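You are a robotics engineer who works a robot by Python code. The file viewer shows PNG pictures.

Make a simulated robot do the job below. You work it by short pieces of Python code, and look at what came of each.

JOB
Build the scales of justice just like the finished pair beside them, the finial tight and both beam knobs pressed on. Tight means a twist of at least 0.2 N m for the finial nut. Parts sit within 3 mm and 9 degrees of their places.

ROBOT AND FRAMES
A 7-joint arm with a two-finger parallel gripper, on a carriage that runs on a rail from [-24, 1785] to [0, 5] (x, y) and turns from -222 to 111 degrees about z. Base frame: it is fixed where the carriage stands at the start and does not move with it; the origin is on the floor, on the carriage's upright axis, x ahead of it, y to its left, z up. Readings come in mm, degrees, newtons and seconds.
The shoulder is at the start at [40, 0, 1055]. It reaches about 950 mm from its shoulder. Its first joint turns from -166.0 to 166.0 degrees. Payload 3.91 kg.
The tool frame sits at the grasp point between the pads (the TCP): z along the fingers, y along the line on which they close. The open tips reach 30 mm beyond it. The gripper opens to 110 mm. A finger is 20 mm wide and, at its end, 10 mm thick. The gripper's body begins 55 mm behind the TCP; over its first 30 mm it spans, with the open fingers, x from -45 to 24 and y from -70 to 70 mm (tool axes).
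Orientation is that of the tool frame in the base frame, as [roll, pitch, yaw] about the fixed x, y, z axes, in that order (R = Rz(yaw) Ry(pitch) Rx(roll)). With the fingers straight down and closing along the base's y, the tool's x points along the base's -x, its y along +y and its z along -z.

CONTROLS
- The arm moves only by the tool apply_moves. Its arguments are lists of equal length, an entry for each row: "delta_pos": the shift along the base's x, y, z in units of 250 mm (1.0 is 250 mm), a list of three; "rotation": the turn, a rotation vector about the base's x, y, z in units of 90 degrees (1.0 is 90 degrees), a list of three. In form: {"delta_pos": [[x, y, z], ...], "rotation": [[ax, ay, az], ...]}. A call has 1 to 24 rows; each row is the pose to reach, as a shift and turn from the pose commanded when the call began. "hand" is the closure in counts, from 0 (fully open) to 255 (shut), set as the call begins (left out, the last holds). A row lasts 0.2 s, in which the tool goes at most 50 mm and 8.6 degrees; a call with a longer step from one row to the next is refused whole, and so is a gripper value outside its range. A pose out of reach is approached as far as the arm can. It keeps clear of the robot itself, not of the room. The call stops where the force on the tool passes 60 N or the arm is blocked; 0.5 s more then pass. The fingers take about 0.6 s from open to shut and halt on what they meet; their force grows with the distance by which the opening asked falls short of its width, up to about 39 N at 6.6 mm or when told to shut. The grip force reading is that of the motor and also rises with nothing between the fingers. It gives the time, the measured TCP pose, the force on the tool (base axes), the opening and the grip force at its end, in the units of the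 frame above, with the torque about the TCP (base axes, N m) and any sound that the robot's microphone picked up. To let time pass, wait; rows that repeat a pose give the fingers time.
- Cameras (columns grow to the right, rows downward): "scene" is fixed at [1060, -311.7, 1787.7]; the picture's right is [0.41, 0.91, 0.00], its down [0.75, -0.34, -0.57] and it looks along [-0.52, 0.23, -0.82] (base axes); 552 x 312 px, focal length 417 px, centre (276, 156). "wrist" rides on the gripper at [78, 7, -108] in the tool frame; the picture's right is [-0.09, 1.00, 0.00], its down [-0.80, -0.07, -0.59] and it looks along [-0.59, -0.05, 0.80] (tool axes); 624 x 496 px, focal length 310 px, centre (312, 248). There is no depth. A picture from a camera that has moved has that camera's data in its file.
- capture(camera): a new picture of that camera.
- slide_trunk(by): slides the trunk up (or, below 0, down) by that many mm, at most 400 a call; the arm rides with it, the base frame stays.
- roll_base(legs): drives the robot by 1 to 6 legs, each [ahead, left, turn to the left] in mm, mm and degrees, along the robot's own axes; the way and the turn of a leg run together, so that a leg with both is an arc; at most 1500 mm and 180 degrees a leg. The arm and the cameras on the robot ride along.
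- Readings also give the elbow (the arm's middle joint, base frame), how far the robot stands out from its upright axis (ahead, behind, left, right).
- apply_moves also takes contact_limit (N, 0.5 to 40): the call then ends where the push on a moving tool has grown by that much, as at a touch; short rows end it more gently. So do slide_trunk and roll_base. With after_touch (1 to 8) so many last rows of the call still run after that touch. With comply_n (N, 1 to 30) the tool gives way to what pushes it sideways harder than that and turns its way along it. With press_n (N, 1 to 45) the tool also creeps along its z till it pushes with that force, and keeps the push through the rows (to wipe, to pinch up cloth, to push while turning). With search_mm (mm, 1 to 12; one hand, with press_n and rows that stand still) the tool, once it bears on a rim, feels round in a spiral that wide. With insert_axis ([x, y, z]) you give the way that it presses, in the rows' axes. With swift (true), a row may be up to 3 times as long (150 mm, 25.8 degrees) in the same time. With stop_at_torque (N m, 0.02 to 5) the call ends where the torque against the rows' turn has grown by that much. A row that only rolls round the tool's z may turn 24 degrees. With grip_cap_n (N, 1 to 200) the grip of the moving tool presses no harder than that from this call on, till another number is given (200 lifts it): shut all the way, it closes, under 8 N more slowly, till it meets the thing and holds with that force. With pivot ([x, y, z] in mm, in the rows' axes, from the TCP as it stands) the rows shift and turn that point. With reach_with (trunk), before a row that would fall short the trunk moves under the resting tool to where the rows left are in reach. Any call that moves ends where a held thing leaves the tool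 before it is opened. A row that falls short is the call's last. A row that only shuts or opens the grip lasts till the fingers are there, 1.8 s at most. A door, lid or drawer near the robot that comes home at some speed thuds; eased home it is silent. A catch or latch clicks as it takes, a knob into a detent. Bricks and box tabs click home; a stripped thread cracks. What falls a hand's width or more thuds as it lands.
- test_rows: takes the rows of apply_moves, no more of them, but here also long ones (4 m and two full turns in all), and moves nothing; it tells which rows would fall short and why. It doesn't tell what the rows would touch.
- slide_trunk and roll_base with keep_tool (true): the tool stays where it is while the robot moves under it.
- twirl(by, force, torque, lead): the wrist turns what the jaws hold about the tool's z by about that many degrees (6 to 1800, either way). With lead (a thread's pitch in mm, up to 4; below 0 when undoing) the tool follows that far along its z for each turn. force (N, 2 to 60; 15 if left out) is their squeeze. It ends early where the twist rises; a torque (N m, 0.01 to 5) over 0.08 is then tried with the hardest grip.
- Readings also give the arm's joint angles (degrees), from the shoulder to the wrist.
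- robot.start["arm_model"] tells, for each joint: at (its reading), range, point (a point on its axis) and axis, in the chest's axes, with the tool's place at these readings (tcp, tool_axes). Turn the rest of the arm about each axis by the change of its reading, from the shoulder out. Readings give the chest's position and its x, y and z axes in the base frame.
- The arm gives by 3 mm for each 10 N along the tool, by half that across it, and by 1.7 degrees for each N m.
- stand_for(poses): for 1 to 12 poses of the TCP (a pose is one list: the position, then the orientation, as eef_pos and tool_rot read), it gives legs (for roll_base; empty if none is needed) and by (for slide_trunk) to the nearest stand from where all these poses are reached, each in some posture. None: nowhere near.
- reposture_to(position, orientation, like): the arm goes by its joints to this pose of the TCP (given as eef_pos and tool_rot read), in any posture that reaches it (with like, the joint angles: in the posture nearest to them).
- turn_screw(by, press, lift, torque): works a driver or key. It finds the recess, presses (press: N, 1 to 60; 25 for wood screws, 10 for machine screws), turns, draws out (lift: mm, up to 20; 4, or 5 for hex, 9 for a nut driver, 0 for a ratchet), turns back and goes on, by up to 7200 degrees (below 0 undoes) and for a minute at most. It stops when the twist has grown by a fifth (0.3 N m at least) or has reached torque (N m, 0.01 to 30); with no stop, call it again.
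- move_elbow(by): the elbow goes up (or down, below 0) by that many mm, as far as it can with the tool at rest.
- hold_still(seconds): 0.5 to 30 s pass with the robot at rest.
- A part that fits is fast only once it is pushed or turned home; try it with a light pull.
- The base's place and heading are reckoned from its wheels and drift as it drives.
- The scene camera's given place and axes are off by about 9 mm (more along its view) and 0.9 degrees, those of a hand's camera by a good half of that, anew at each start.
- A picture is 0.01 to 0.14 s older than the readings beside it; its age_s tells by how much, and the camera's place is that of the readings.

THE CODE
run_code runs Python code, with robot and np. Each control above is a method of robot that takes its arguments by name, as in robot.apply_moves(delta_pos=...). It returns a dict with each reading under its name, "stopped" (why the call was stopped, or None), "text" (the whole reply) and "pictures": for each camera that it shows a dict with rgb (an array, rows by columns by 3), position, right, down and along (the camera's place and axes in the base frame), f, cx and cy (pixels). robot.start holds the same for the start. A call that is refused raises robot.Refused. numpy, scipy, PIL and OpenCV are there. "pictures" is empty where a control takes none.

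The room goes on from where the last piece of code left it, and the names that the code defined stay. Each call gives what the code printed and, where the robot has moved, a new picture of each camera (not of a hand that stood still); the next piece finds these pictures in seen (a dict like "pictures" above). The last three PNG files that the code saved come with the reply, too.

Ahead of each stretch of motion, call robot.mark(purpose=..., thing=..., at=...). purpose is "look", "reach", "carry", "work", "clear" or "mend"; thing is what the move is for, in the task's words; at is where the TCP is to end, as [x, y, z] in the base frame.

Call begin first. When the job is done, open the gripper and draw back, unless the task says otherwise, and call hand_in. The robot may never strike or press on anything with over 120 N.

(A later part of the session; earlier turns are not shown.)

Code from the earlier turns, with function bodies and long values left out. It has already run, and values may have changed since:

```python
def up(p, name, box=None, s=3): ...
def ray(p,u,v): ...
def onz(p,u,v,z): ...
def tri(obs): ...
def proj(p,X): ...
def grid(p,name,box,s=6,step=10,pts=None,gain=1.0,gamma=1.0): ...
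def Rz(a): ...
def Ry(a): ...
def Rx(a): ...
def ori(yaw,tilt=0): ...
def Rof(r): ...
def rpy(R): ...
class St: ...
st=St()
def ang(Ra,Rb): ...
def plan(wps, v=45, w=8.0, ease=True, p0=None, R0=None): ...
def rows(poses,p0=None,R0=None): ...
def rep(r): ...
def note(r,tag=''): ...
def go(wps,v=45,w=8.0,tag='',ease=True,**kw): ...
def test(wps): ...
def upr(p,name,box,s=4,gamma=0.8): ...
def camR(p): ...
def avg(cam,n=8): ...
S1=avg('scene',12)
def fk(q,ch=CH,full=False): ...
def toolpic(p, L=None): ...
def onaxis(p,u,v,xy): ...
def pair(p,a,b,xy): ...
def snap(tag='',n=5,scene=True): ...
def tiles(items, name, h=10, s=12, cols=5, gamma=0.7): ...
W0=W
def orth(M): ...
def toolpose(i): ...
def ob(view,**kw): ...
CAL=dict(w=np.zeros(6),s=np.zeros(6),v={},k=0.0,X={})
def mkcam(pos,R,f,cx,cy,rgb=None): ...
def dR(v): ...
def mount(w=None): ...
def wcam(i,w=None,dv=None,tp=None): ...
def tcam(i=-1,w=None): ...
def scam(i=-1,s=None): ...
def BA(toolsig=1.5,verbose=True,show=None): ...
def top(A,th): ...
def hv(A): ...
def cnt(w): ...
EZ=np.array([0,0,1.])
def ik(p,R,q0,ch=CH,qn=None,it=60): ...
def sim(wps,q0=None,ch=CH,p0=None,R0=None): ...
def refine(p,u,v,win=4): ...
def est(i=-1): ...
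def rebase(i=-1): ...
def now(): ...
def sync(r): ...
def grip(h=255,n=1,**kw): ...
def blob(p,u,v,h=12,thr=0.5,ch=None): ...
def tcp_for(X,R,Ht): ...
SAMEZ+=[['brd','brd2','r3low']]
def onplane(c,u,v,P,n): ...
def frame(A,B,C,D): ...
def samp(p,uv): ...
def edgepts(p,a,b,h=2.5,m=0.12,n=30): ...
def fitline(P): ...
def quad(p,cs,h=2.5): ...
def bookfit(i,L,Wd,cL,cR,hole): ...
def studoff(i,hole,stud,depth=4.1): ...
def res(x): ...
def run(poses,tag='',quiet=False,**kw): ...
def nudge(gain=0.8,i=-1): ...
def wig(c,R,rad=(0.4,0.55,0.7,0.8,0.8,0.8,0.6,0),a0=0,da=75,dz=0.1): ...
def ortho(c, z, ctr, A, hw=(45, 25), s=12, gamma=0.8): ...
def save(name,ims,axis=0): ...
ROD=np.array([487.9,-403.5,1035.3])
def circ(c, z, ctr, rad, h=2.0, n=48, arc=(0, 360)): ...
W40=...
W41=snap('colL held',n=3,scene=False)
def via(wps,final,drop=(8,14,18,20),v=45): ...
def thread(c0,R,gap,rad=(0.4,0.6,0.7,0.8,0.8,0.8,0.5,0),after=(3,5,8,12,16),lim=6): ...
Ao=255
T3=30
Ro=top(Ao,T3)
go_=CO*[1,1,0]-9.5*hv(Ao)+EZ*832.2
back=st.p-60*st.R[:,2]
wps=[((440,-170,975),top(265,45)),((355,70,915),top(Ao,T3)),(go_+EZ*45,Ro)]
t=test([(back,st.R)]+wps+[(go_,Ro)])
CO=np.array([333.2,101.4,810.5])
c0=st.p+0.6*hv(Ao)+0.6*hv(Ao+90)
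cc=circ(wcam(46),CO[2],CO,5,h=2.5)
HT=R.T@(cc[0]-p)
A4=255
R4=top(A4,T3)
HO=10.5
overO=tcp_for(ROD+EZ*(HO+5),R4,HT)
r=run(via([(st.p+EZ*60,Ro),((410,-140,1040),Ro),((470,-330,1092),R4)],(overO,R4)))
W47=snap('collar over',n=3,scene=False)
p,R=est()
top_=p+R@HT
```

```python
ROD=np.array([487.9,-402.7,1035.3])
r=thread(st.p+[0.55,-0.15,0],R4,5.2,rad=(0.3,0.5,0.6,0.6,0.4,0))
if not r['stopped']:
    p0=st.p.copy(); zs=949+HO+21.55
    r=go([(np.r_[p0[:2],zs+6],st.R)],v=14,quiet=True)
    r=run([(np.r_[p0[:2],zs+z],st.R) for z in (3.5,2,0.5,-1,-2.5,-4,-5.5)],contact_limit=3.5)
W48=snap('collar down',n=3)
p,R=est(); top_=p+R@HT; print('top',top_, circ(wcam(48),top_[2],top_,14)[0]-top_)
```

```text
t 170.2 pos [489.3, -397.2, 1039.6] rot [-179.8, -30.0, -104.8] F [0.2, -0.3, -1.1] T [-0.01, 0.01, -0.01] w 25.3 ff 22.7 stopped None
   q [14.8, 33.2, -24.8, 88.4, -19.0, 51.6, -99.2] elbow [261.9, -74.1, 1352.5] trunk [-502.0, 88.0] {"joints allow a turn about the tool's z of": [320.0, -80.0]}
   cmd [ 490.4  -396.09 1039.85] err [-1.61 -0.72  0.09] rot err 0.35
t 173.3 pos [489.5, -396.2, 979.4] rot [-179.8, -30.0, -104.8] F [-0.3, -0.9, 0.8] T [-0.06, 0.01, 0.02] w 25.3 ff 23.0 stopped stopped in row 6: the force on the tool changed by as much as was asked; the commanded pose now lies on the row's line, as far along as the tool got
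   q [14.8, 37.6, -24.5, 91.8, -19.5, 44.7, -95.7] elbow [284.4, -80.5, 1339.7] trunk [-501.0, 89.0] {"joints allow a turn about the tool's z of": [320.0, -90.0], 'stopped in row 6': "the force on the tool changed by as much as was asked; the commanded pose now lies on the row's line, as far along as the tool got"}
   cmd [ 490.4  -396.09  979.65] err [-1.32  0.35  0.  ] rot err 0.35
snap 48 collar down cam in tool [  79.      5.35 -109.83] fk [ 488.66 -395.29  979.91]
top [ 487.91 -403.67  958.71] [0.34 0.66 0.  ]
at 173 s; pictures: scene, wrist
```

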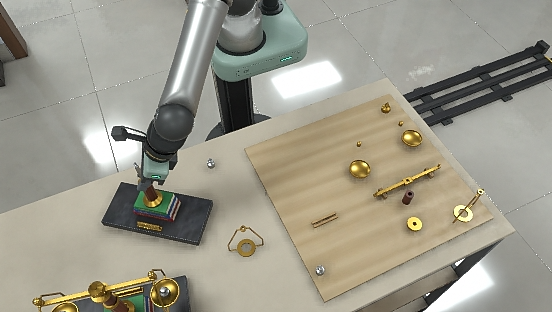

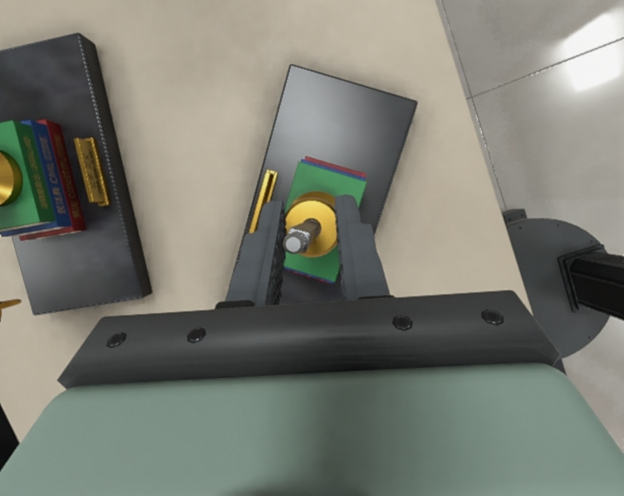

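```python
sc=scam(2); c40=wcam(40); c41=wcam(41)
tiles([(W40,35.5,180,'colS'),(W40,11.5,163.5,'cap'),(W40,83.5,228,'beamh'),(W40,116,119,'pin1'),(W40,11,352,'pin2'),(W41,52,71,'pin1'),(W41,4,211.5,'beamh'),(W0,584,350,'cap'),(W48,265,200,'plate'),(W47,283,190,'plate')],'a.png',h=16,s=9)
tiles([(S1,409.4,193.3,'colS'),(S1,414,223.2,'cap'),(S1,407.1,179.8,'beamh'),(S1,374.3,194.3,'pin1'),(S1,439,164.2,'pin2'),(S1,480,191.3,'eyeB'),(S1,463,213,'ringB'),(S1,452.8,222,'hB')],'b.png',h=8,s=16,cols=4)
grid(W40,'w.png',(0,105,170,375),s=5,gamma=0.8)
```

```text
at 173 s; pictures: a.png, b.png, w.png
```

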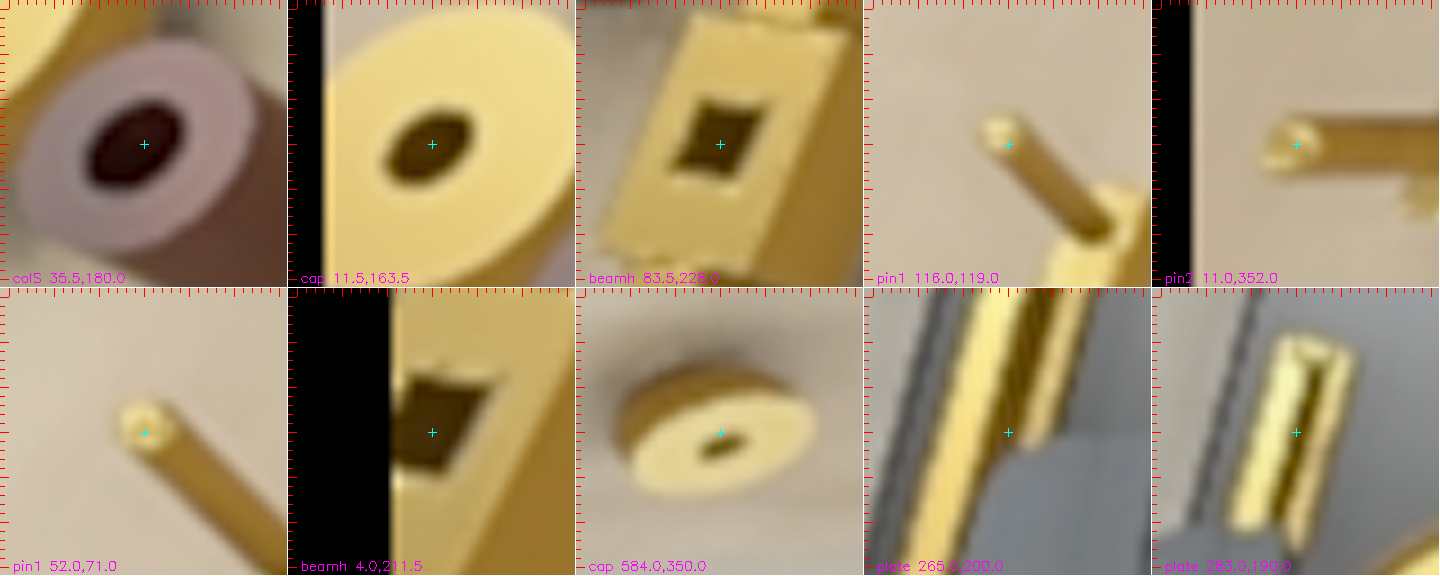

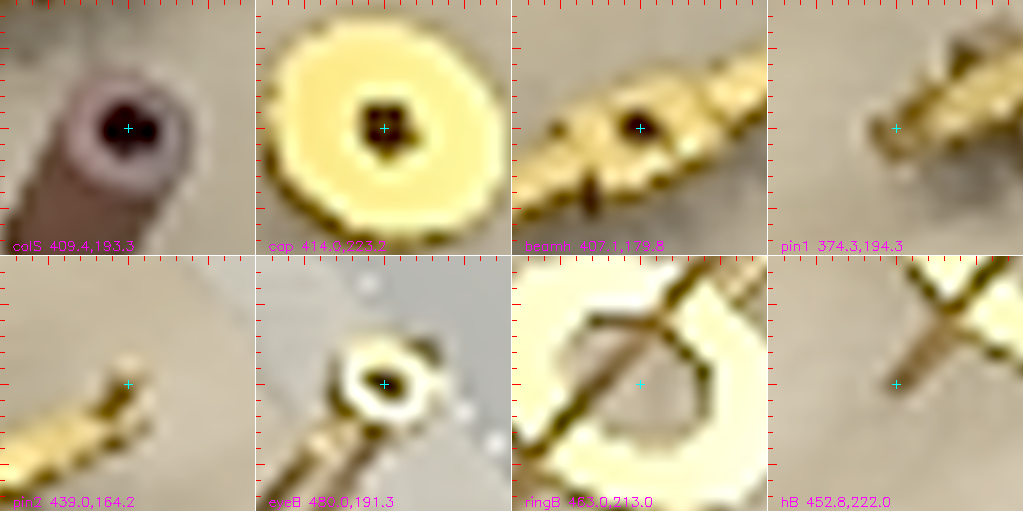

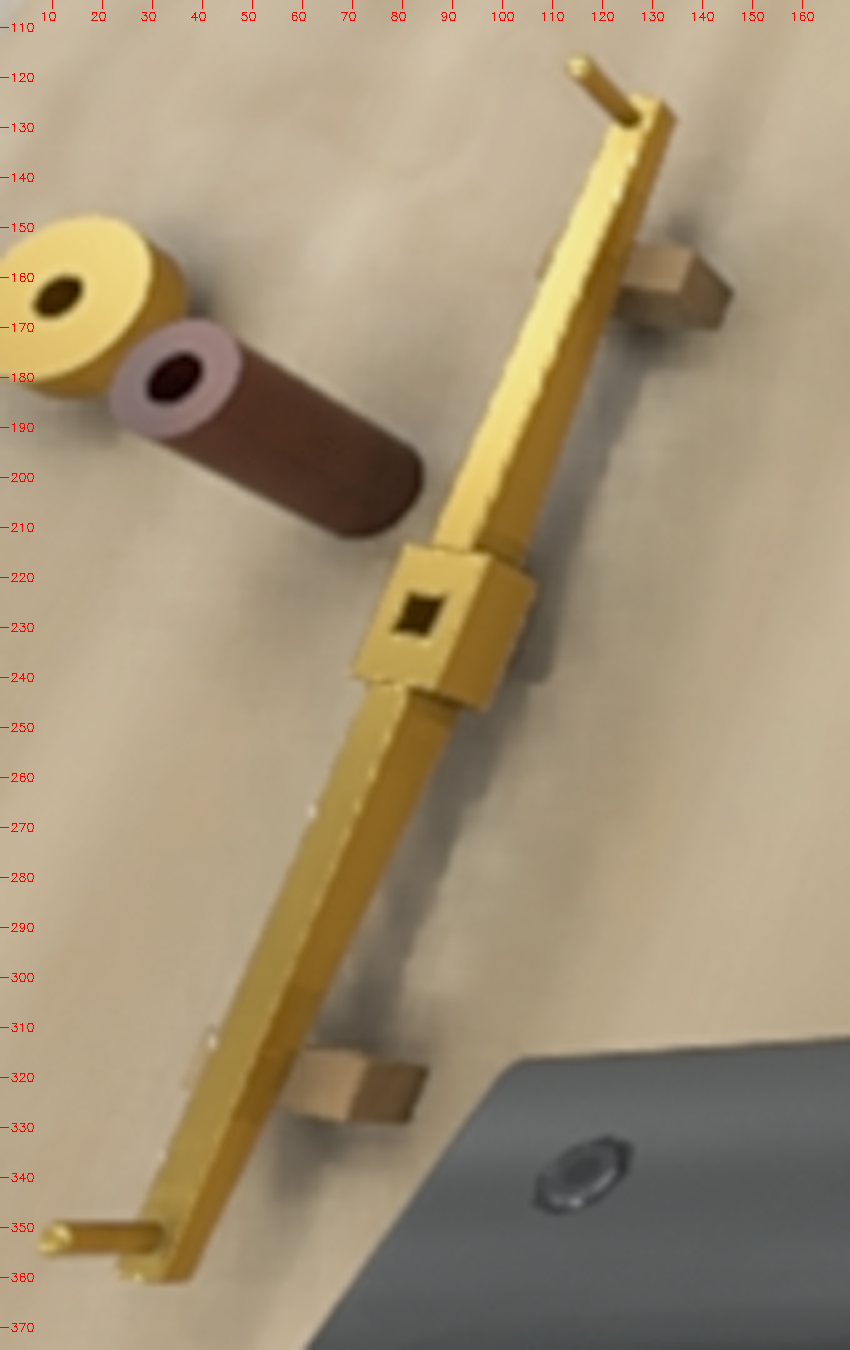

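```python
ob(40,colS=(34.4,180.2,0.3),cap=(11.1,164,0.3),beamh=(83.4,227.5,0.3),pin1=(115.1,117.8),pin2=(10.4,352.3),collar=(*proj(c40,[332.08,99.9,809.6]),0.3))
ob(41,pin1=(52.1,70.2),collar=(*proj(c41,[332.22,100.23,809.6]),0.3))
ob(0,cap=(584.2,351.5,0.4))
ob('s',colS=(409.4,193.3,0.3),cap=(414.05,223.2,0.3),beamh=(407,179.7,0.3),pin2=(438.9,164.2,0.7))
SAMEZ.append(['pin1','pin2'])
BA(toolsig=2.5,verbose=False,show=['colS','cap','beamh','pin1','pin2','tip','collar']); X=CAL['X']
print('pin span',np.linalg.norm(X['pin1']-X['pin2']),np.degrees(np.arctan2(*(X['pin2']-X['pin1'])[1::-1])))
CS=X['colS'].copy(); As=295; Rsx=top(As,T3)
gs=CS*[1,1,0]-8*hv(As)+EZ*(CS[2]+7)
back=st.p+EZ*88-12*hv(A4)
wps=[(back,st.R),((560,-200,1040),top(268,T3)),((690,150,940),top(As,T3)),(gs+EZ*50,Rsx),(gs,Rsx)]
sim(wps);t=test(wps)
```

```text
cost 51.3 n 223
wrist [ 4.93  2.43 -5.02  0.31  0.04  0.62] sd [0.39 0.29 0.38 0.05 0.06 0.05]
scene [ 6.92 -6.03  2.01 -0.46 -0.31  0.63] sd [3.15 2.49 1.94 0.12 0.17 0.08]
tool res [-1.43 -1.33 -2.18 -0.46  2.73 -1.64 -0.99 -0.97 -0.94 -0.35  1.84 -1.12  2.14  0.05]
colS [721.67 201.44 848.71] sd [0.81 0.55 0.8 ]
cap [789.83 178.36 822.38] sd [0.73 0.56 0.73]
beamh [677.71 229.08 830.95] sd [0.76 0.51 0.88]
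pin1 [682.95 128.15 843.28] sd [1.62 1.14 1.34]
pin2 [676.64 329.2  843.3 ] sd [1.47 0.61 1.33]
tip [ 488.   -403.46 1035.04] sd [0.5  0.29 0.82]
collar [333.07 100.9  810.41] sd [0.33 0.35 0.51]
pin span 201.15658084806861 91.7961540158549
[ 494. -385. 1068.] q [ 19.  30. -17.  87. -24.  57. -96.] err 0.0 elbow [ 246.  -83. 1367.] wrist [ 520. -285. 1245.]
[ 560. -200. 1040.] q [  7.  27.  -4.  95. -33.  58. -81.] err 0.0 elbow [ 246.  -29. 1376.] wrist [ 564.  -98. 1218.]
[690. 150. 940.] q [-20.  52.   3.  68. -36.  64. -76.] err 0.0 elbow [ 341.  113. 1262.] wrist [ 647.  243. 1118.]
[718. 209. 906.] q [-24.  64.   3.  50. -34.  71. -77.] err 0.0 elbow [ 365.  149. 1191.] wrist [ 675.  302. 1083.]
[718. 209. 856.] q [-25.  68.   1.  50. -34.  67. -75.] err 0.0 elbow [ 372.  154. 1166.] wrist [ 675.  302. 1033.]
every row is in reach
at 173 s; pictures: scene, wrist
```

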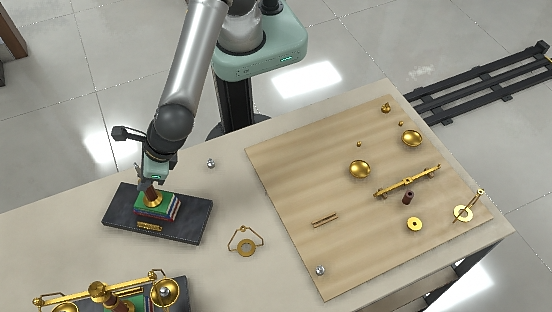

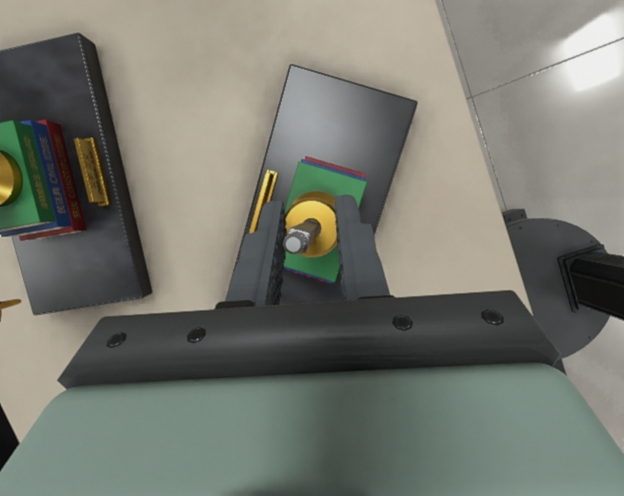

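```python
gs=CS*[1,1,0]-8*hv(As)+EZ*(CS[2]+12)
back=st.p-60*st.R[:,2]
robot.mark(purpose='clear',thing='brass ring of the column',at=back.round().tolist())
grip(cnt(42),quiet=True)
r=go([(back,st.R)],v=30,quiet=True)
robot.mark(purpose='reach',thing='short wooden column',at=gs.round().tolist())
r=run(via([((560,-200,1030),top(268,T3)),((700,170,935),Rsx)],(gs+EZ*24,Rsx),drop=(9,17,22,25)),hand=cnt(36))
W49=snap('colS pre',n=3,scene=False)
p,R=est()
for z in (847,848.7,850.5): print(z,circ(wcam(49),z,CS,5,h=2.5)[:2],circ(wcam(40),z,CS,5,h=2.5)[:2])
print(p-gs)
```

```text
t 179.1 pos [716.5, 208.2, 884.9] rot [-179.7, -29.8, -65.2] F [0.0, 0.0, -0.1] T [0.02, 0.0, 0.0] w 35.4 ff 0.0 stopped None
   q [-28.1, 65.0, -6.5, 50.5, -26.1, 66.9, -78.7] elbow [360.1, 166.9, 1182.6] trunk [-501.0, 89.0] {"joints allow a turn about the tool's z of": [280.0, -100.0]}
   cmd [718.29 208.69 884.71] err [-1.81  0.29  0.79] rot err 0.33
snap 49 colS pre cam in tool [  77.98    6.47 -107.95] fk [716.47 209.77 886.11]
847 (array([722.56, 201.77, 847.  ]), np.float64(5.220252681299388)) (array([723.83, 200.72, 847.  ]), np.float64(4.822436955699697))
848.7 (array([722.48, 201.66, 848.7 ]), np.float64(5.168611414118572)) (array([721.59, 201.39, 848.7 ]), np.float64(4.782400585641837))
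850.5 (array([722.39, 201.55, 850.5 ]), np.float64(5.113751138588112)) (array([719.22, 202.1 , 850.5 ]), np.float64(4.7400107159220735))
[-1.63  0.08 24.57]
at 179 s; pictures: scene, wrist
```

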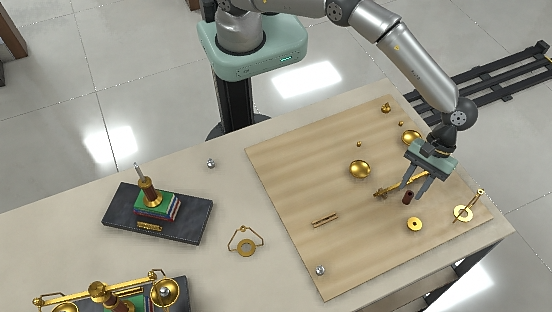

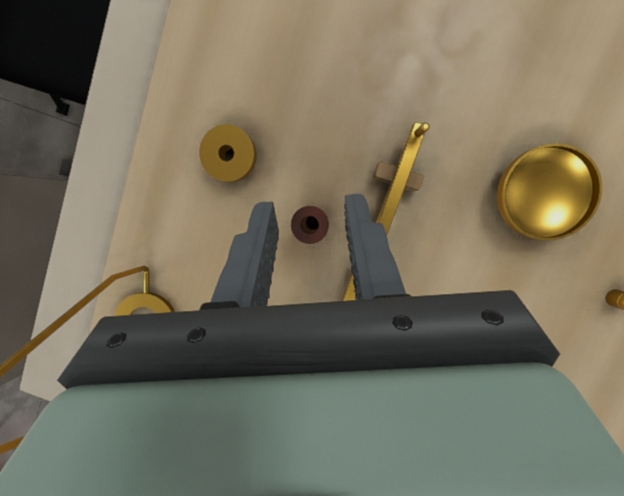

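```python
CS=np.array([722.5,201.7,848.6])
c0=st.p+0.7*hv(As)+2.0*hv(As+90)
r=run([(c0-EZ*z,Rsx) for z in (5,13,20,24.3)],quiet=True)
r=grip(255,grip_cap_n=25)
W50=snap('colS held',n=3,scene=False)
p,R=est(); cc=circ(wcam(50),CS[2],CS,5,h=2.5); co=circ(wcam(50),CS[2],cc[0],10.5,h=1.5); print(cc,co,'fwd',(cc[0]-p)@hv(As),'left',(cc[0]-p)@hv(As+90),'z',p[2])
HT=R.T@(cc[0]-p); print(HT)
save('a.png',[ortho(wcam(50),CS[2],cc[0],As,(22,22),14)],1)
```

```text
t 181.2 pos [718.3, 208.4, 860.3] rot [-179.7, -29.8, -65.2] F [0.3, 0.4, 0.3] T [0.0, 0.02, -0.03] w 20.8 ff 22.8 stopped None
   q [-28.0, 67.3, -6.6, 50.0, -26.3, 65.4, -77.8] elbow [362.4, 168.5, 1171.1] trunk [-501.0, 89.0] {'mean force': [-0.07, 0.07, 0.01], "joints allow a turn about the tool's z of": [280.0, -100.0]}
   cmd [720.4  208.9  860.41] err [-2.46 -0.52  0.29] rot err 0.33
snap 50 colS held cam in tool [  79.13    7.12 -108.56] fk [717.58 208.37 861.11]
(array([720.67, 199.68, 848.6 ]), np.float64(3.5022852542994185), 48, 0.23814881500403984) (array([721.58, 201.48, 848.6 ]), np.float64(10.80423272757893), 48, 0.05839954913425327) fwd 8.775745667565717 left -1.2385696401377855 z 860.9197648505245
[ 1.5   1.28 15.05]
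at 181 s; pictures: scene, wrist, a.png
```

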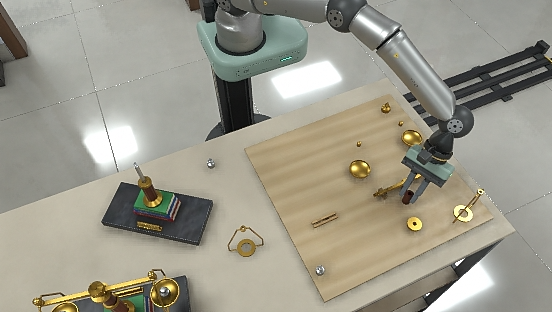

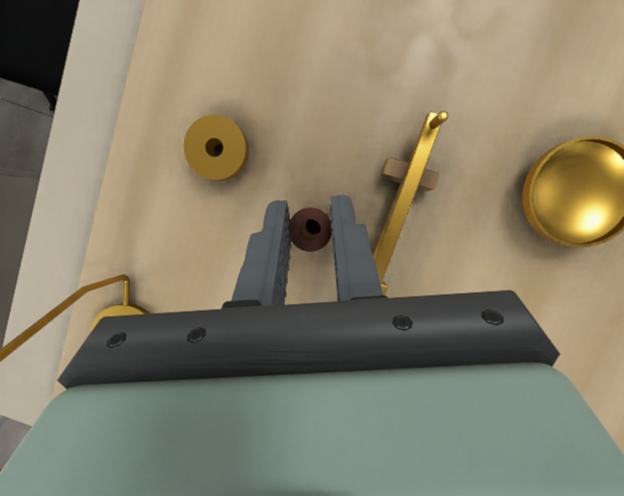

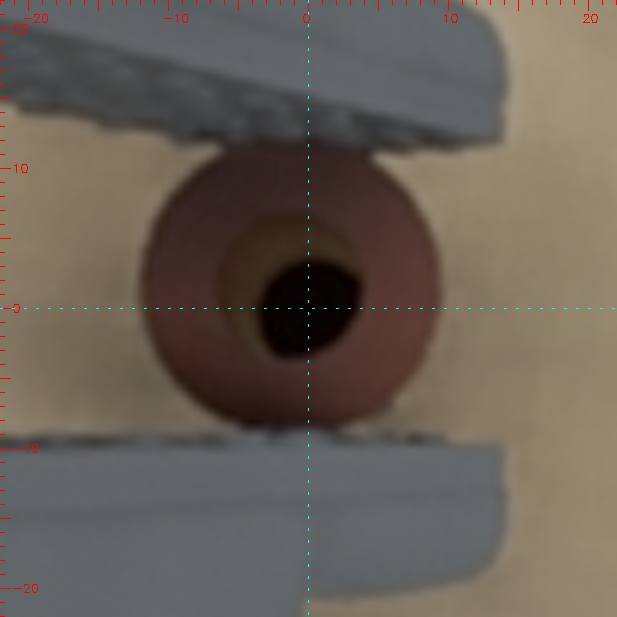

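```python
HT=R.T@(co[0]-p); print(HT); HS=40.7
A4=270; R4=top(A4,T3)
overS2=tcp_for(ROD+EZ*(HS+5),R4,HT)
robot.mark(purpose='carry',thing='short wooden column',at=tcp_for([ROD[0],ROD[1],999.2],R4,HT).round().tolist())
st.p=st.p+[-1.2,0.3,0]
r=run(via([(st.p+EZ*60,Rsx),((600,-100,1050),top(280,T3)),((505,-340,1113),R4)],(overS2,R4)))
W51=snap('colS over',n=4,scene=False)
p,R=est(); top_=p+R@HT; print('top-rod',top_-ROD, circ(wcam(51),top_[2],top_,10.8,h=1.5)[0]-top_)
save('a.png',[ortho(wcam(51),ROD[2],ROD,0,(12,12),25,gamma=0.6),ortho(wcam(51),top_[2],ROD,0,(12,12),25,gamma=0.6)],1)
```

```text
[ 0.41 -0.3  14.43]
t 185.9 pos [487.2, -396.0, 1093.6] rot [-179.9, -30.0, -89.5] F [-0.2, 0.0, 0.4] T [-0.01, 0.0, 0.0] w 20.8 ff 22.7 stopped None
   q [17.6, 25.7, -21.3, 90.0, -19.6, 49.3, -115.2] elbow [224.3, -73.1, 1382.4] trunk [-501.0, 89.0] {"joints allow a turn about the tool's z of": [340.0, -60.0]}
   cmd [ 487.6  -395.13 1093.3 ] err [-0.23 -0.33  0.45] rot err 0.56
snap 51 colS over cam in tool [  78.69    6.83 -109.43] fk [ 487.53 -394.92 1093.89]
top-rod [-0.21 -0.41 46.62] [ 0.02 -0.13  0.  ]
at 186 s; pictures: scene, wrist, a.png
```

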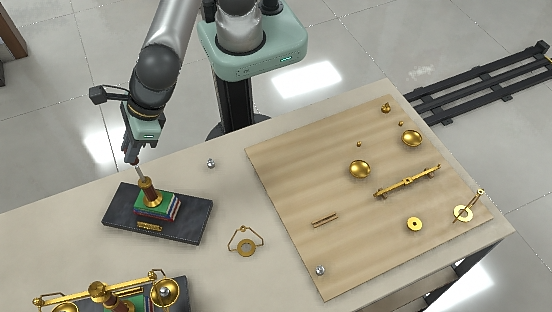

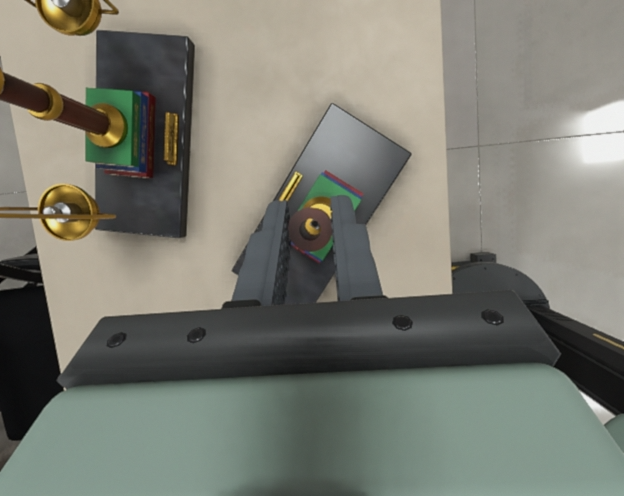

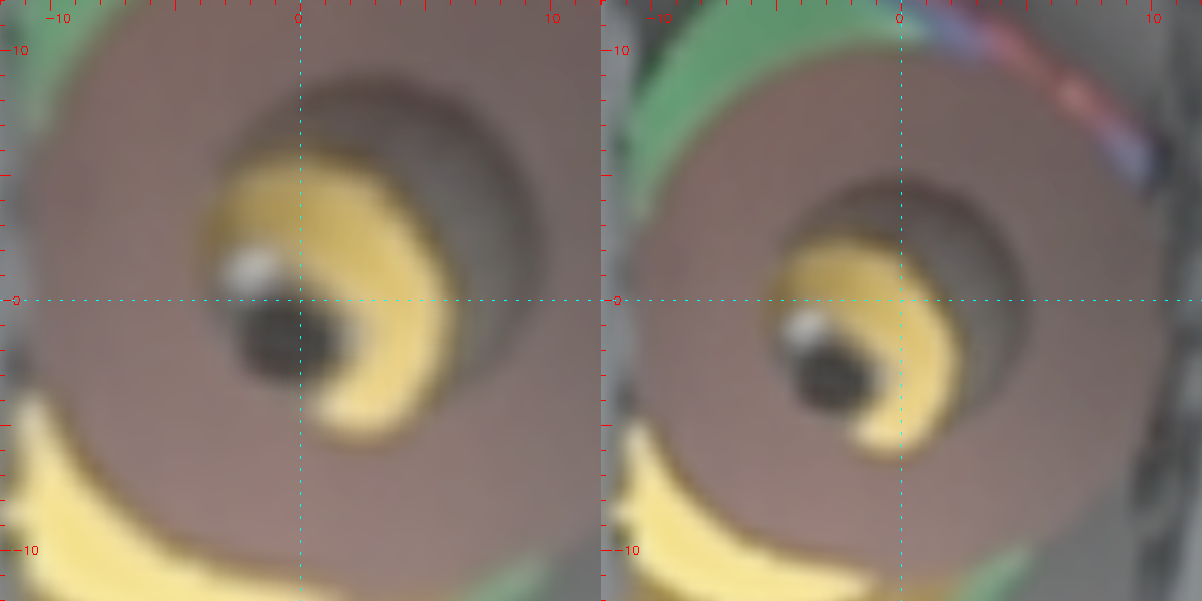

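```python
c=wcam(51)
b=circ(c,top_[2]-HS,ROD+[0.3,0.3,0],5.1,h=1.2,arc=(-40,110),n=30); print('bottom',b[0]-ROD,b[1:])
t_=circ(c,top_[2],top_,5.1,h=1.0,arc=(-30,130),n=30); print('top',t_[0]-ROD,t_[1:])
s_=circ(c,ROD[2],ROD+[-0.5,-1.5,0],2.0,h=1.0,arc=(-40,140),n=20); print('stud',s_[0]-ROD,s_[1:])
c=wcam(50); p,R=est(50)
b0=circ(c,808,co[0],5.1,h=2.0,arc=(As+20,As+190),n=30); print('bottom at pick',b0[0]-co[0],b0[1:])
```

```text
bottom [-0.67 -0.83  5.92] (np.float64(5.78347123625532), 30, 0.062995416207698)
top [-0.28 -0.51 46.62] (np.float64(5.468670168318856), 30, 0.04687380443863809)
stud [-0.47 -1.75  0.  ] (np.float64(2.3681106011334236), 20, 0.019894983672691602)
bottom at pick [  0.11   0.11 -40.6 ] (np.float64(5.152686560653688), 30, 0.0328398574867208)
at 186 s; pictures: none, as the robot has not moved
```

```python
ROD=np.array([487.8,-403.4,1035.3])
r=thread(st.p+[0,-0.9,0],R4,5.9,rad=(0.3,0.5,0.6,0.6,0.4,0),after=(3,5,8,12,17))
if not r['stopped']:
    p0=st.p.copy(); zs=958.5+HS+12.3
    r=go([(np.r_[p0[:2],zs+6],st.R)],v=14,quiet=True)
    r=run([(np.r_[p0[:2],zs+z],st.R) for z in (3.5,2,0.5,-1,-2.5,-4,-5.5)],contact_limit=3.5)
W52=snap('colS down',n=3)
p,R=est(); top_=p+R@HT; print('top',top_)
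CP=X['cap'].copy()
for i in (49,50,40): print(i,circ(wcam(i),CP[2],CP,18,h=3)[:2])
for Aa in (330,320,60,45):
    Rk=top(Aa,T3); gk=CP*[1,1,0]-9*hv(Aa)+EZ*842
    print(Aa); sim([(st.p-60*st.R[:,2],st.R),((600,-100,1020),top(290 if Aa>180 else 170,T3)),(gk+EZ*50,Rk),(gk,Rk)])
```

```text
t 189.7 pos [488.3, -397.7, 1058.7] rot [-179.8, -30.0, -89.5] F [-0.4, -1.2, 0.3] T [-0.01, -0.02, -0.01] w 20.8 ff 22.5 stopped None
   q [17.6, 27.7, -21.4, 92.8, -20.2, 44.9, -113.2] elbow [234.3, -75.6, 1377.3] trunk [-501.0, 89.0] {"joints allow a turn about the tool's z of": [340.0, -70.0]}
   cmd [ 487.6  -396.03 1059.1 ] err [ 0.11 -0.76  0.05] rot err 0.62
t 192.8 pos [487.6, -395.9, 1010.5] rot [-179.9, -29.9, -89.5] F [0.2, 0.8, -0.1] T [-0.01, -0.01, -0.02] w 20.8 ff 22.5 stopped stopped in row 7: the force on the tool changed by as much as was asked; the commanded pose now lies on the row's line, as far along as the tool got
   q [17.4, 31.2, -21.6, 96.0, -21.2, 38.8, -110.0] elbow [252.7, -81.0, 1365.9] trunk [-501.0, 89.0] {"joints allow a turn about the tool's z of": [340.0, -80.0], 'stopped in row 7': "the force on the tool changed by as much as was asked; the commanded pose now lies on the row's line, as far along as the tool got"}
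   cmd [ 487.6  -396.03 1010.5 ] err [-0.02  0.3   0.  ] rot err 0.57
snap 52 colS down cam in tool [  79.42    6.33 -109.96] fk [ 487.56 -395.56 1010.51]
top [ 488.2 -403.4  999. ]
49 (array([789.83, 178.55, 822.38]), np.float64(17.899043911755943))
50 (array([789.55, 178.76, 822.38]), np.float64(17.879860176981524))
code57:12: RuntimeWarning: invalid value encountered in divide
  d=I[:,-3:].mean(1)-I[:,:3].mean(1); f=np.einsum('ijk,ik->ij',I-I[:,:3].mean(1)[:,None],d)/(d*d).sum(1)[:,None]
40 (array([789.71, 178.33, 822.38]), np.float64(18.182514860589606))
330
[ 488. -366. 1062.] q [  19.   25.  -15.   96.  -27.   47. -106.] err 0.0 elbow [ 218.  -72. 1386.] wrist [ 488. -263. 1240.]
[ 600. -100. 1020.] q [ -0.  27.  -1.  98. -37.  50. -87.] err 0.0 elbow [ 250.   -0. 1375.] wrist [ 565.   -4. 1198.]
[782. 183. 892.] q [ -17.   63.    6.   54.  -38.   49. -109.] err 0.0 elbow [ 379.  107. 1197.] wrist [ 693.  234. 1070.]
[782. 183. 842.] q [ -18.   67.    4.   54.  -38.   45. -107.] err 0.0 elbow [ 386.  115. 1170.] wrist [ 693.  234. 1020.]
320
[ 488. -366. 1062.] q [  19.   25.  -15.   96.  -27.   47. -106.] err 0.0 elbow [ 218.  -72. 1386.] wrist [ 488. -263. 1240.]
[ 600. -100. 1020.] q [ -0.  27.  -1.  98. -37.  50. -87.] err 0.0 elbow [ 250.   -0. 1375.] wrist [ 565.   -4. 1198.]
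[783. 184. 892.] q [ -19.   66.    4.   47.  -36.   57. -102.] err 0.0 elbow [ 383.  121. 1174.] wrist [ 704.  250. 1070.]
[783. 184. 842.] q [ -20.   70.    3.   46.  -36.   53. -100.] err 0.0 elbow [ 389.  126. 1147.] wrist [ 704.  250. 1020.]
60
[ 488. -366. 1062.] q [  19.   25.  -15.   96.  -27.   47. -106.] err 0.0 elbow [ 218.  -72. 1386.] wrist [ 488. -263. 1240.]
[ 600. -100. 1020.] q [  9.  50.  -3.  57.   2. 102.  -1.] err 0.0 elbow [ 353.  -49. 1270.] wrist [ 701. -118. 1198.]
[785. 171. 892.] q [ -9.  64.  -5.  52.  37.  51. 107.] err 0.0 elbow [ 394.   52. 1190.] wrist [ 734.   82. 1070.]
[785. 171. 842.] q [ -8.  68.  -3.  52.  37.  47. 105.] err 0.0 elbow [ 404.   49. 1164.] wrist [ 734.   82. 1020.]
45
[ 488. -366. 1062.] q [  19.   25.  -15.   96.  -27.   47. -106.] err 0.0 elbow [ 218.  -72. 1386.] wrist [ 488. -263. 1240.]
[ 600. -100. 1020.] q [  9.  50.  -3.  57.   2. 102.  -1.] err 0.0 elbow [ 353.  -49. 1270.] wrist [ 701. -118. 1198.]
[783. 172. 892.] q [-13.  60.  -8.  60.  38.  41. 120.] err 0.0 elbow [ 381.   70. 1215.] wrist [ 711.  100. 1070.]
[783. 172. 842.] q [-11.  64.  -5.  60.  38.  37. 118.] err 0.0 elbow [ 393.   65. 1188.] wrist [ 711.  100. 1020.]
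at 193 s; pictures: scene, wrist
```

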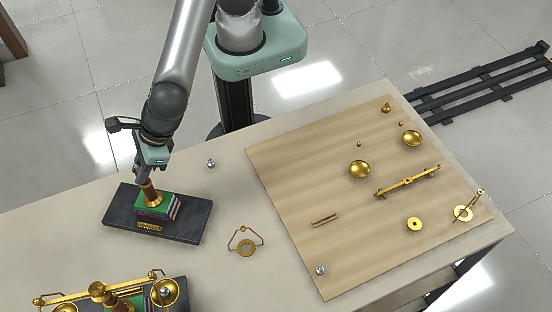

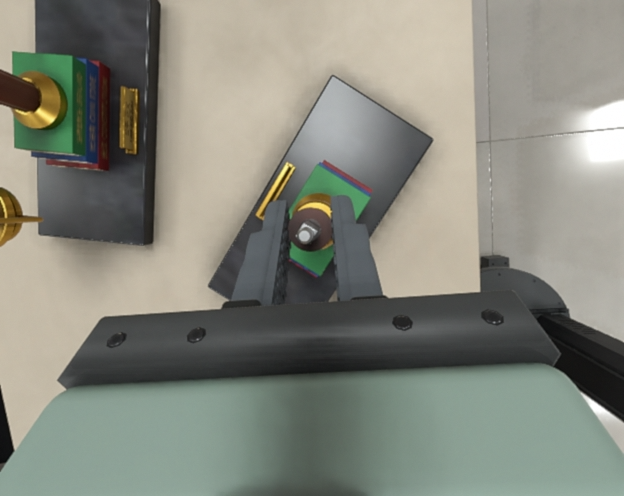

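```python
CP=np.array([789.7,178.6,822.4]); Ak=320; Rk=top(Ak,T3)
gk=CP*[1,1,0]-9.5*hv(Ak)+EZ*(808+31+2)
back=st.p-50*st.R[:,2]
robot.mark(purpose='clear',thing='short wooden column',at=back.round().tolist())
grip(cnt(36),quiet=True)
r=go([(back,st.R)],v=28,quiet=True)
robot.mark(purpose='reach',thing='brass capital of the column',at=gk.round().tolist())
r=run(via([((580,-180,1030),top(283,T3)),((760,145,915),Rk)],(gk+EZ*18,Rk),drop=(9,17,22,25)),hand=cnt(50))
W53=snap('cap pre',n=3,scene=False)
p,R=est()
for z in (821,822.4,824): print(z,circ(wcam(53),z,CP,18,h=2.5)[:2],circ(wcam(50),z,CP,18,h=2.5)[:2])
cc=circ(wcam(53),CP[2],CP,18,h=2.5); print('fwd',(cc[0]-p)@hv(Ak),'left',(cc[0]-p)@hv(Ak+90),'dz',p[2]-gk[2])
```

```text
t 198.5 pos [783.6, 183.8, 860.2] rot [-179.9, -30.1, -40.1] F [0.1, 0.1, 0.9] T [0.01, -0.03, 0.0] w 49.9 ff 0.1 stopped None
   q [-21.3, 68.9, -1.5, 46.6, -31.3, 53.2, -102.5] elbow [383.8, 131.4, 1159.6] trunk [-501.0, 89.0] {"joints allow a turn about the tool's z of": [300.0, -70.0]}
   cmd [782.42 184.71 859.  ] err [0.31 0.12 0.82] rot err 0.14
snap 53 cap pre cam in tool [  75.91    6.9  -108.12] fk [781.87 185.84 859.43]
821 (array([790.51, 178.09, 821.  ]), np.float64(17.92746640353812)) (array([790.12, 178.67, 821.  ]), np.float64(18.007922347678615))
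822.4 (array([790.49, 178.01, 822.4 ]), np.float64(17.788754600657683)) (array([789.54, 178.76, 822.4 ]), np.float64(17.867457994674268))
824 (array([790.46, 177.92, 824.  ]), np.float64(17.630439938521135)) (array([788.88, 178.85, 824.  ]), np.float64(17.7069143285268))
fwd 10.485909553254386 left -0.1520042623118636 dz 18.62711665293193
at 199 s; pictures: scene, wrist
```

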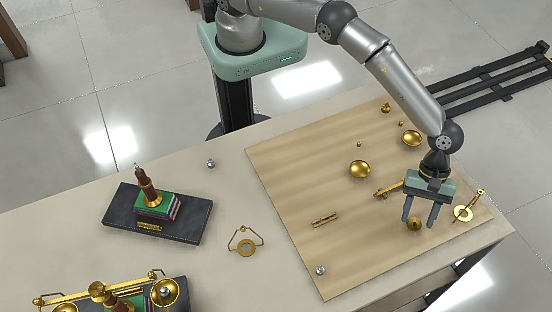

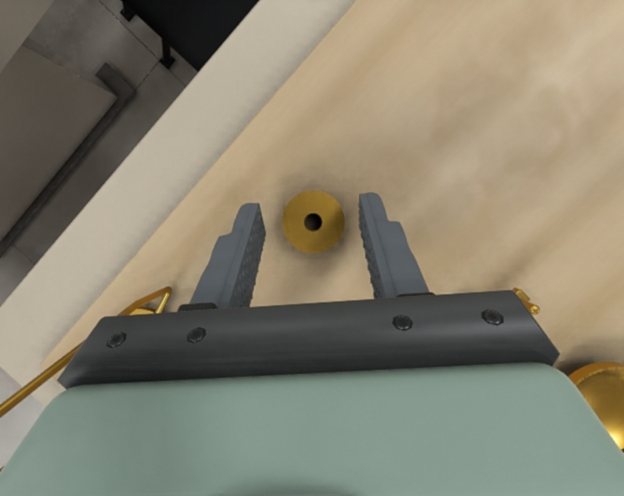

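```python
c0=st.p+0.5*hv(Ak)
r=run([(c0-EZ*z,Rk) for z in (5,11,16,18.5)],quiet=True)
r=grip(255,grip_cap_n=25)
W54=snap('cap held',n=3,scene=False)
p,R=est(); cc=circ(wcam(54),CP[2],cc[0],5.1,h=2.0); co=circ(wcam(54),CP[2],cc[0],17.8,h=1.5); print(cc,co,'fwd',(cc[0]-p)@hv(Ak),'left',(cc[0]-p)@hv(Ak+90),'z',p[2])
HT=R.T@(cc[0]-p); print(HT)
save('a.png',[ortho(wcam(54),CP[2],cc[0],Ak,(26,26),12)],1)
```

```text
t 200.6 pos [782.4, 183.8, 841.1] rot [-179.9, -30.1, -40.0] F [-0.2, -0.1, 0.4] T [-0.03, 0.02, 0.02] w 34.4 ff 22.8 stopped None
   q [-21.4, 70.5, -1.8, 46.4, -31.5, 51.9, -101.7] elbow [384.4, 135.6, 1146.1] trunk [-501.0, 89.0] {'mean force': [-0.07, -0.06, 0.27], "joints allow a turn about the tool's z of": [300.0, -80.0]}
   cmd [782.81 184.39 840.5 ] err [-0.74  0.37  0.48] rot err 0.14
snap 54 cap held cam in tool [  77.12    6.73 -109.5 ] fk [781.74 185.71 840.86]
(array([789.89, 178.68, 822.4 ]), np.float64(5.0691403403573085), 48, 0.027787545449499795) (array([789.87, 178.64, 822.4 ]), np.float64(17.861332833018718), 48, 0.0462067328855742) fwd 10.082568194776341 left 0.3769555449996275 z 841.3073706550208
[-0.77 -0.33 21.41]
at 201 s; pictures: scene, wrist, a.png
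```

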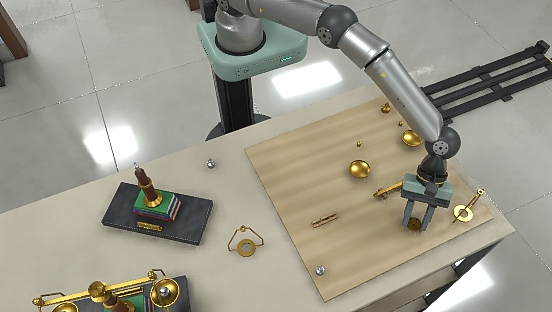

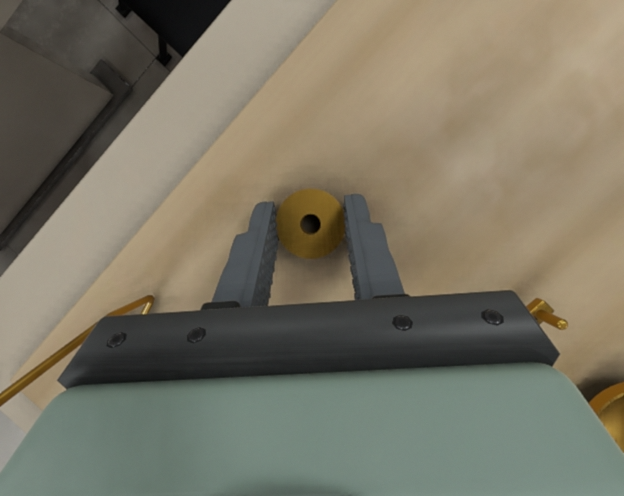

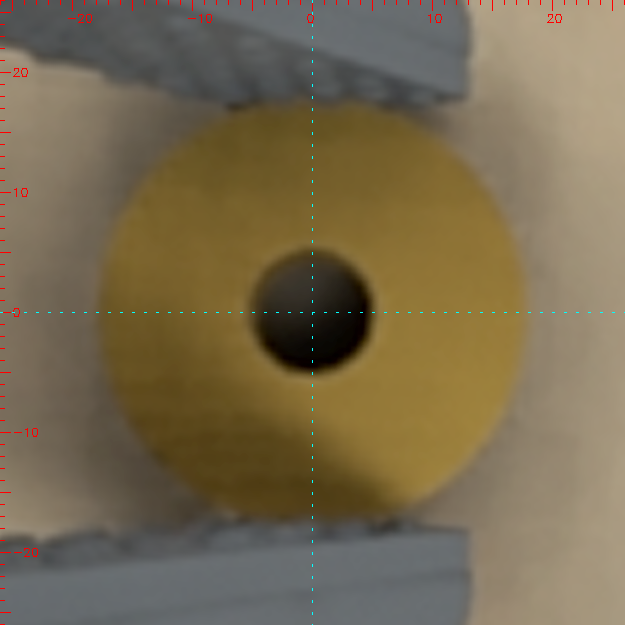

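```python
HK=14.2; A4=270; R4=top(A4,T3)
overK=tcp_for(ROD+EZ*(HK+5),R4,HT)
robot.mark(purpose='carry',thing='brass capital of the column',at=tcp_for([ROD[0],ROD[1],1013.2],R4,HT).round().tolist())
r=run(via([(st.p+EZ*50+[-8,-8,0],Rk),((630,-100,1030),top(292,T3)),((505,-340,1093),R4)],(overK,R4)))
W55=snap('cap over',n=4,scene=False)
p,R=est(); top_=p+R@HT; h_=circ(wcam(55),top_[2],top_,17.8,h=1.5)[0]; print('top-rod',top_-ROD,h_-ROD)
s_=circ(wcam(55),ROD[2],ROD,2.3,h=1.5); print('stud',s_[0]-ROD,s_[1:])
save('a.png',[ortho(wcam(55),ROD[2],ROD,0,(12,12),25,gamma=0.7),ortho(wcam(55),top_[2],ROD,0,(12,12),25,gamma=0.7)],1)
```

```text
t 205.4 pos [487.5, -394.5, 1073.2] rot [-179.9, -29.9, -89.9] F [-0.6, 0.0, -1.5] T [0.02, -0.02, 0.02] w 34.6 ff 22.5 stopped None
   q [18.1, 26.4, -20.4, 92.2, -20.8, 46.7, -113.0] elbow [228.0, -73.7, 1379.1] trunk [-501.0, 89.0] {"joints allow a turn about the tool's z of": [340.0, -70.0]}
   cmd [ 487.47 -393.36 1073.43] err [-0.65 -0.54 -0.01] rot err 0.20
snap 55 cap over cam in tool [  77.3     8.53 -109.8 ] fk [ 486.15 -393.3  1073.64]
top-rod [-0.68 -0.12 19.51] [-0.68 -0.14 19.51]
stud [0.34 0.52 0.  ] (np.float64(2.0327092698398386), 48, 0.12378579786511801)
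at 205 s; pictures: scene, wrist, a.png
```

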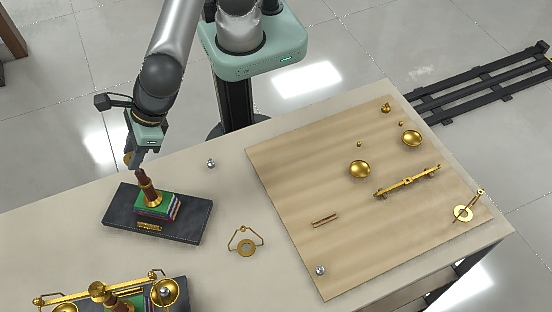

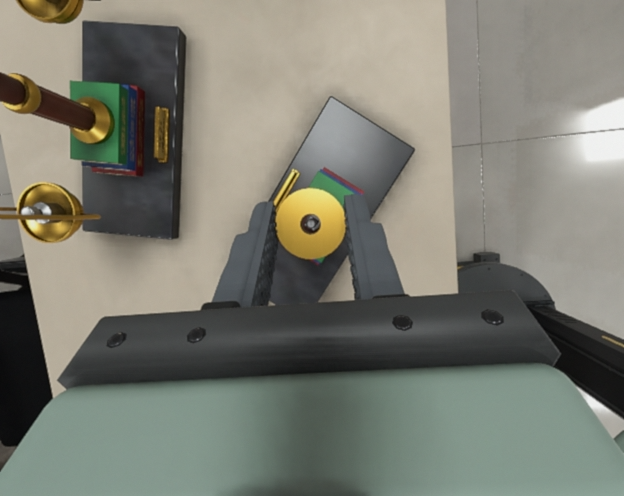

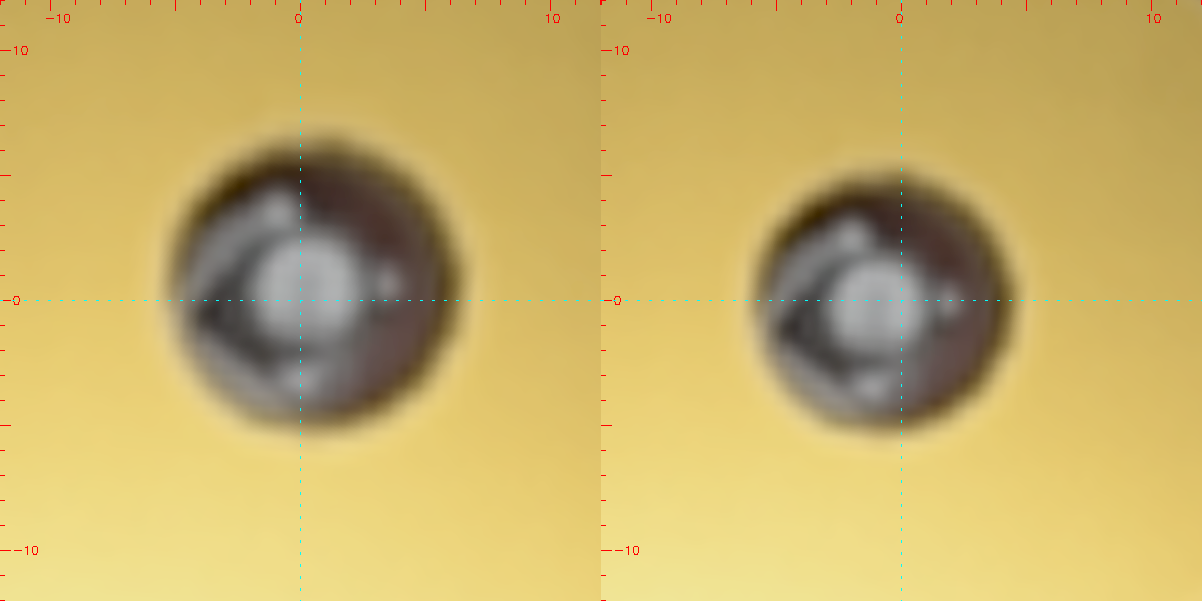

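```python
r=thread(st.p+[0.9,0.55,0],R4,5.3,rad=(0.3,0.5,0.6,0.6,0.4,0),after=(3,5,8,12,16,20,22.5,24,25.5,27,28.5),lim=5)
W56=snap('cap down',n=3)
p,R=est(); top_=p+R@HT; print('top',top_)
```

```text
t 208.7 pos [488.9, -393.1, 1057.2] rot [-179.9, -29.9, -89.9] F [0.8, 0.2, 0.6] T [-0.01, 0.02, -0.02] w 34.6 ff 22.4 stopped stopped in row 14: the force on the tool changed by as much as was asked; the commanded pose now lies on the row's line, as far along as the tool got
   q [17.8, 27.6, -20.5, 93.3, -21.2, 44.7, -111.7] elbow [236.6, -74.8, 1376.1] trunk [-501.0, 89.0] {"joints allow a turn about the tool's z of": [340.0, -70.0], 'stopped in row 14': "the force on the tool changed by as much as was asked; the commanded pose now lies on the row's line, as far along as the tool got"}
   cmd [ 488.37 -392.81 1056.9 ] err [0.21 0.14 0.  ] rot err 0.20
snap 56 cap down cam in tool [  78.19    7.84 -108.13] fk [ 488.27 -392.24 1056.6 ]
top [ 488.82 -402.87 1038.12]
at 209 s; pictures: scene, wrist
```

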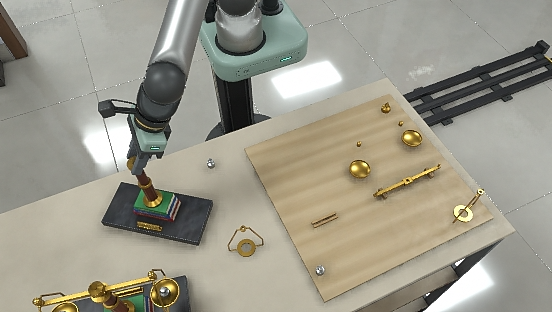

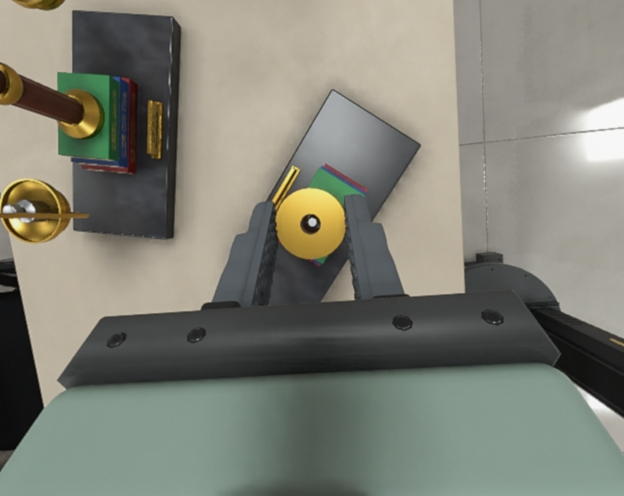

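```python
h_=circ(wcam(56),top_[2],top_,5.1,h=1.5); s_=circ(wcam(56),ROD[2],ROD,2.3,h=1.5); print(h_[0]-ROD,s_[0]-ROD,s_[1:]); d=(s_[0]-h_[0])*[1,1,0]; print(d)
save('a.png',[ortho(wcam(56),ROD[2],ROD,0,(12,12),25,gamma=0.7)],1)
```

```text
[0.94 0.48 2.82] [ 0.15 -0.28  0.  ] (np.float64(2.1862691104767524), 48, 0.03137297749678036)
[-0.8  -0.77 -0.  ]
at 209 s; pictures: a.png
```

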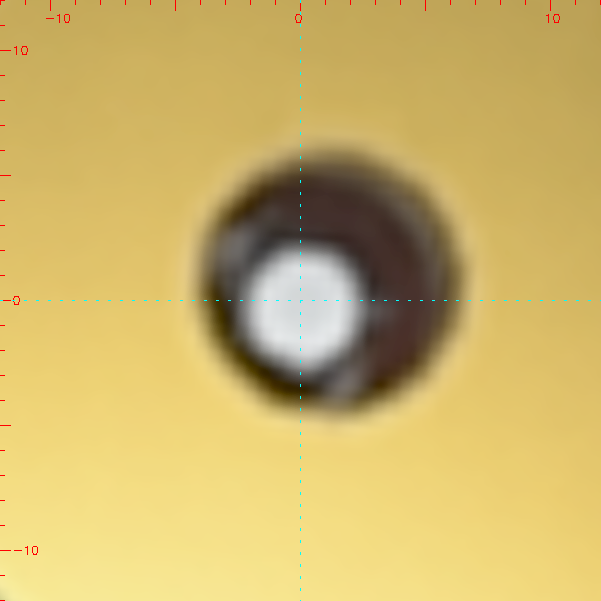

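```python
c0=st.p+d*0.6
ps=[(c0+EZ*0.4,R4),(c0-EZ*0.5,R4)]+wig(c0-EZ*0.9,R4,rad=(0.3,0.5,0.6,0.6,0.4,0),a0=200)+[(c0-EZ*z,R4) for z in (3,5,8,12,16,20,22.5,24,25.5,27,28.5)]
r=run(ps,contact_limit=5)
W57=snap('cap down2',n=3)
p,R=est(); top_=p+R@HT; print('top',top_)
```

```text
t 211.2 pos [489.8, -393.2, 1056.4] rot [-179.9, -29.9, -89.9] F [-0.2, 0.6, -0.1] T [0.0, 0.0, 0.02] w 34.3 ff 22.2 stopped stopped in row 10: the force on the tool changed by as much as was asked; the commanded pose now lies on the row's line, as far along as the tool got
   q [17.9, 27.5, -20.4, 93.5, -21.3, 44.7, -111.7] elbow [236.6, -74.8, 1376.1] trunk [-501.0, 89.0] {"joints allow a turn about the tool's z of": [340.0, -70.0], 'stopped in row 10': "the force on the tool changed by as much as was asked; the commanded pose now lies on the row's line, as far along as the tool got"}
   cmd [ 488.17 -392.77 1055.71] err [0.24 0.21 0.56] rot err 0.20
snap 57 cap down2 cam in tool [  78.01    9.54 -107.43] fk [ 487.03 -391.92 1056.13]
top [ 488.51 -402.76 1037.2 ]
at 211 s; pictures: scene, wrist
```

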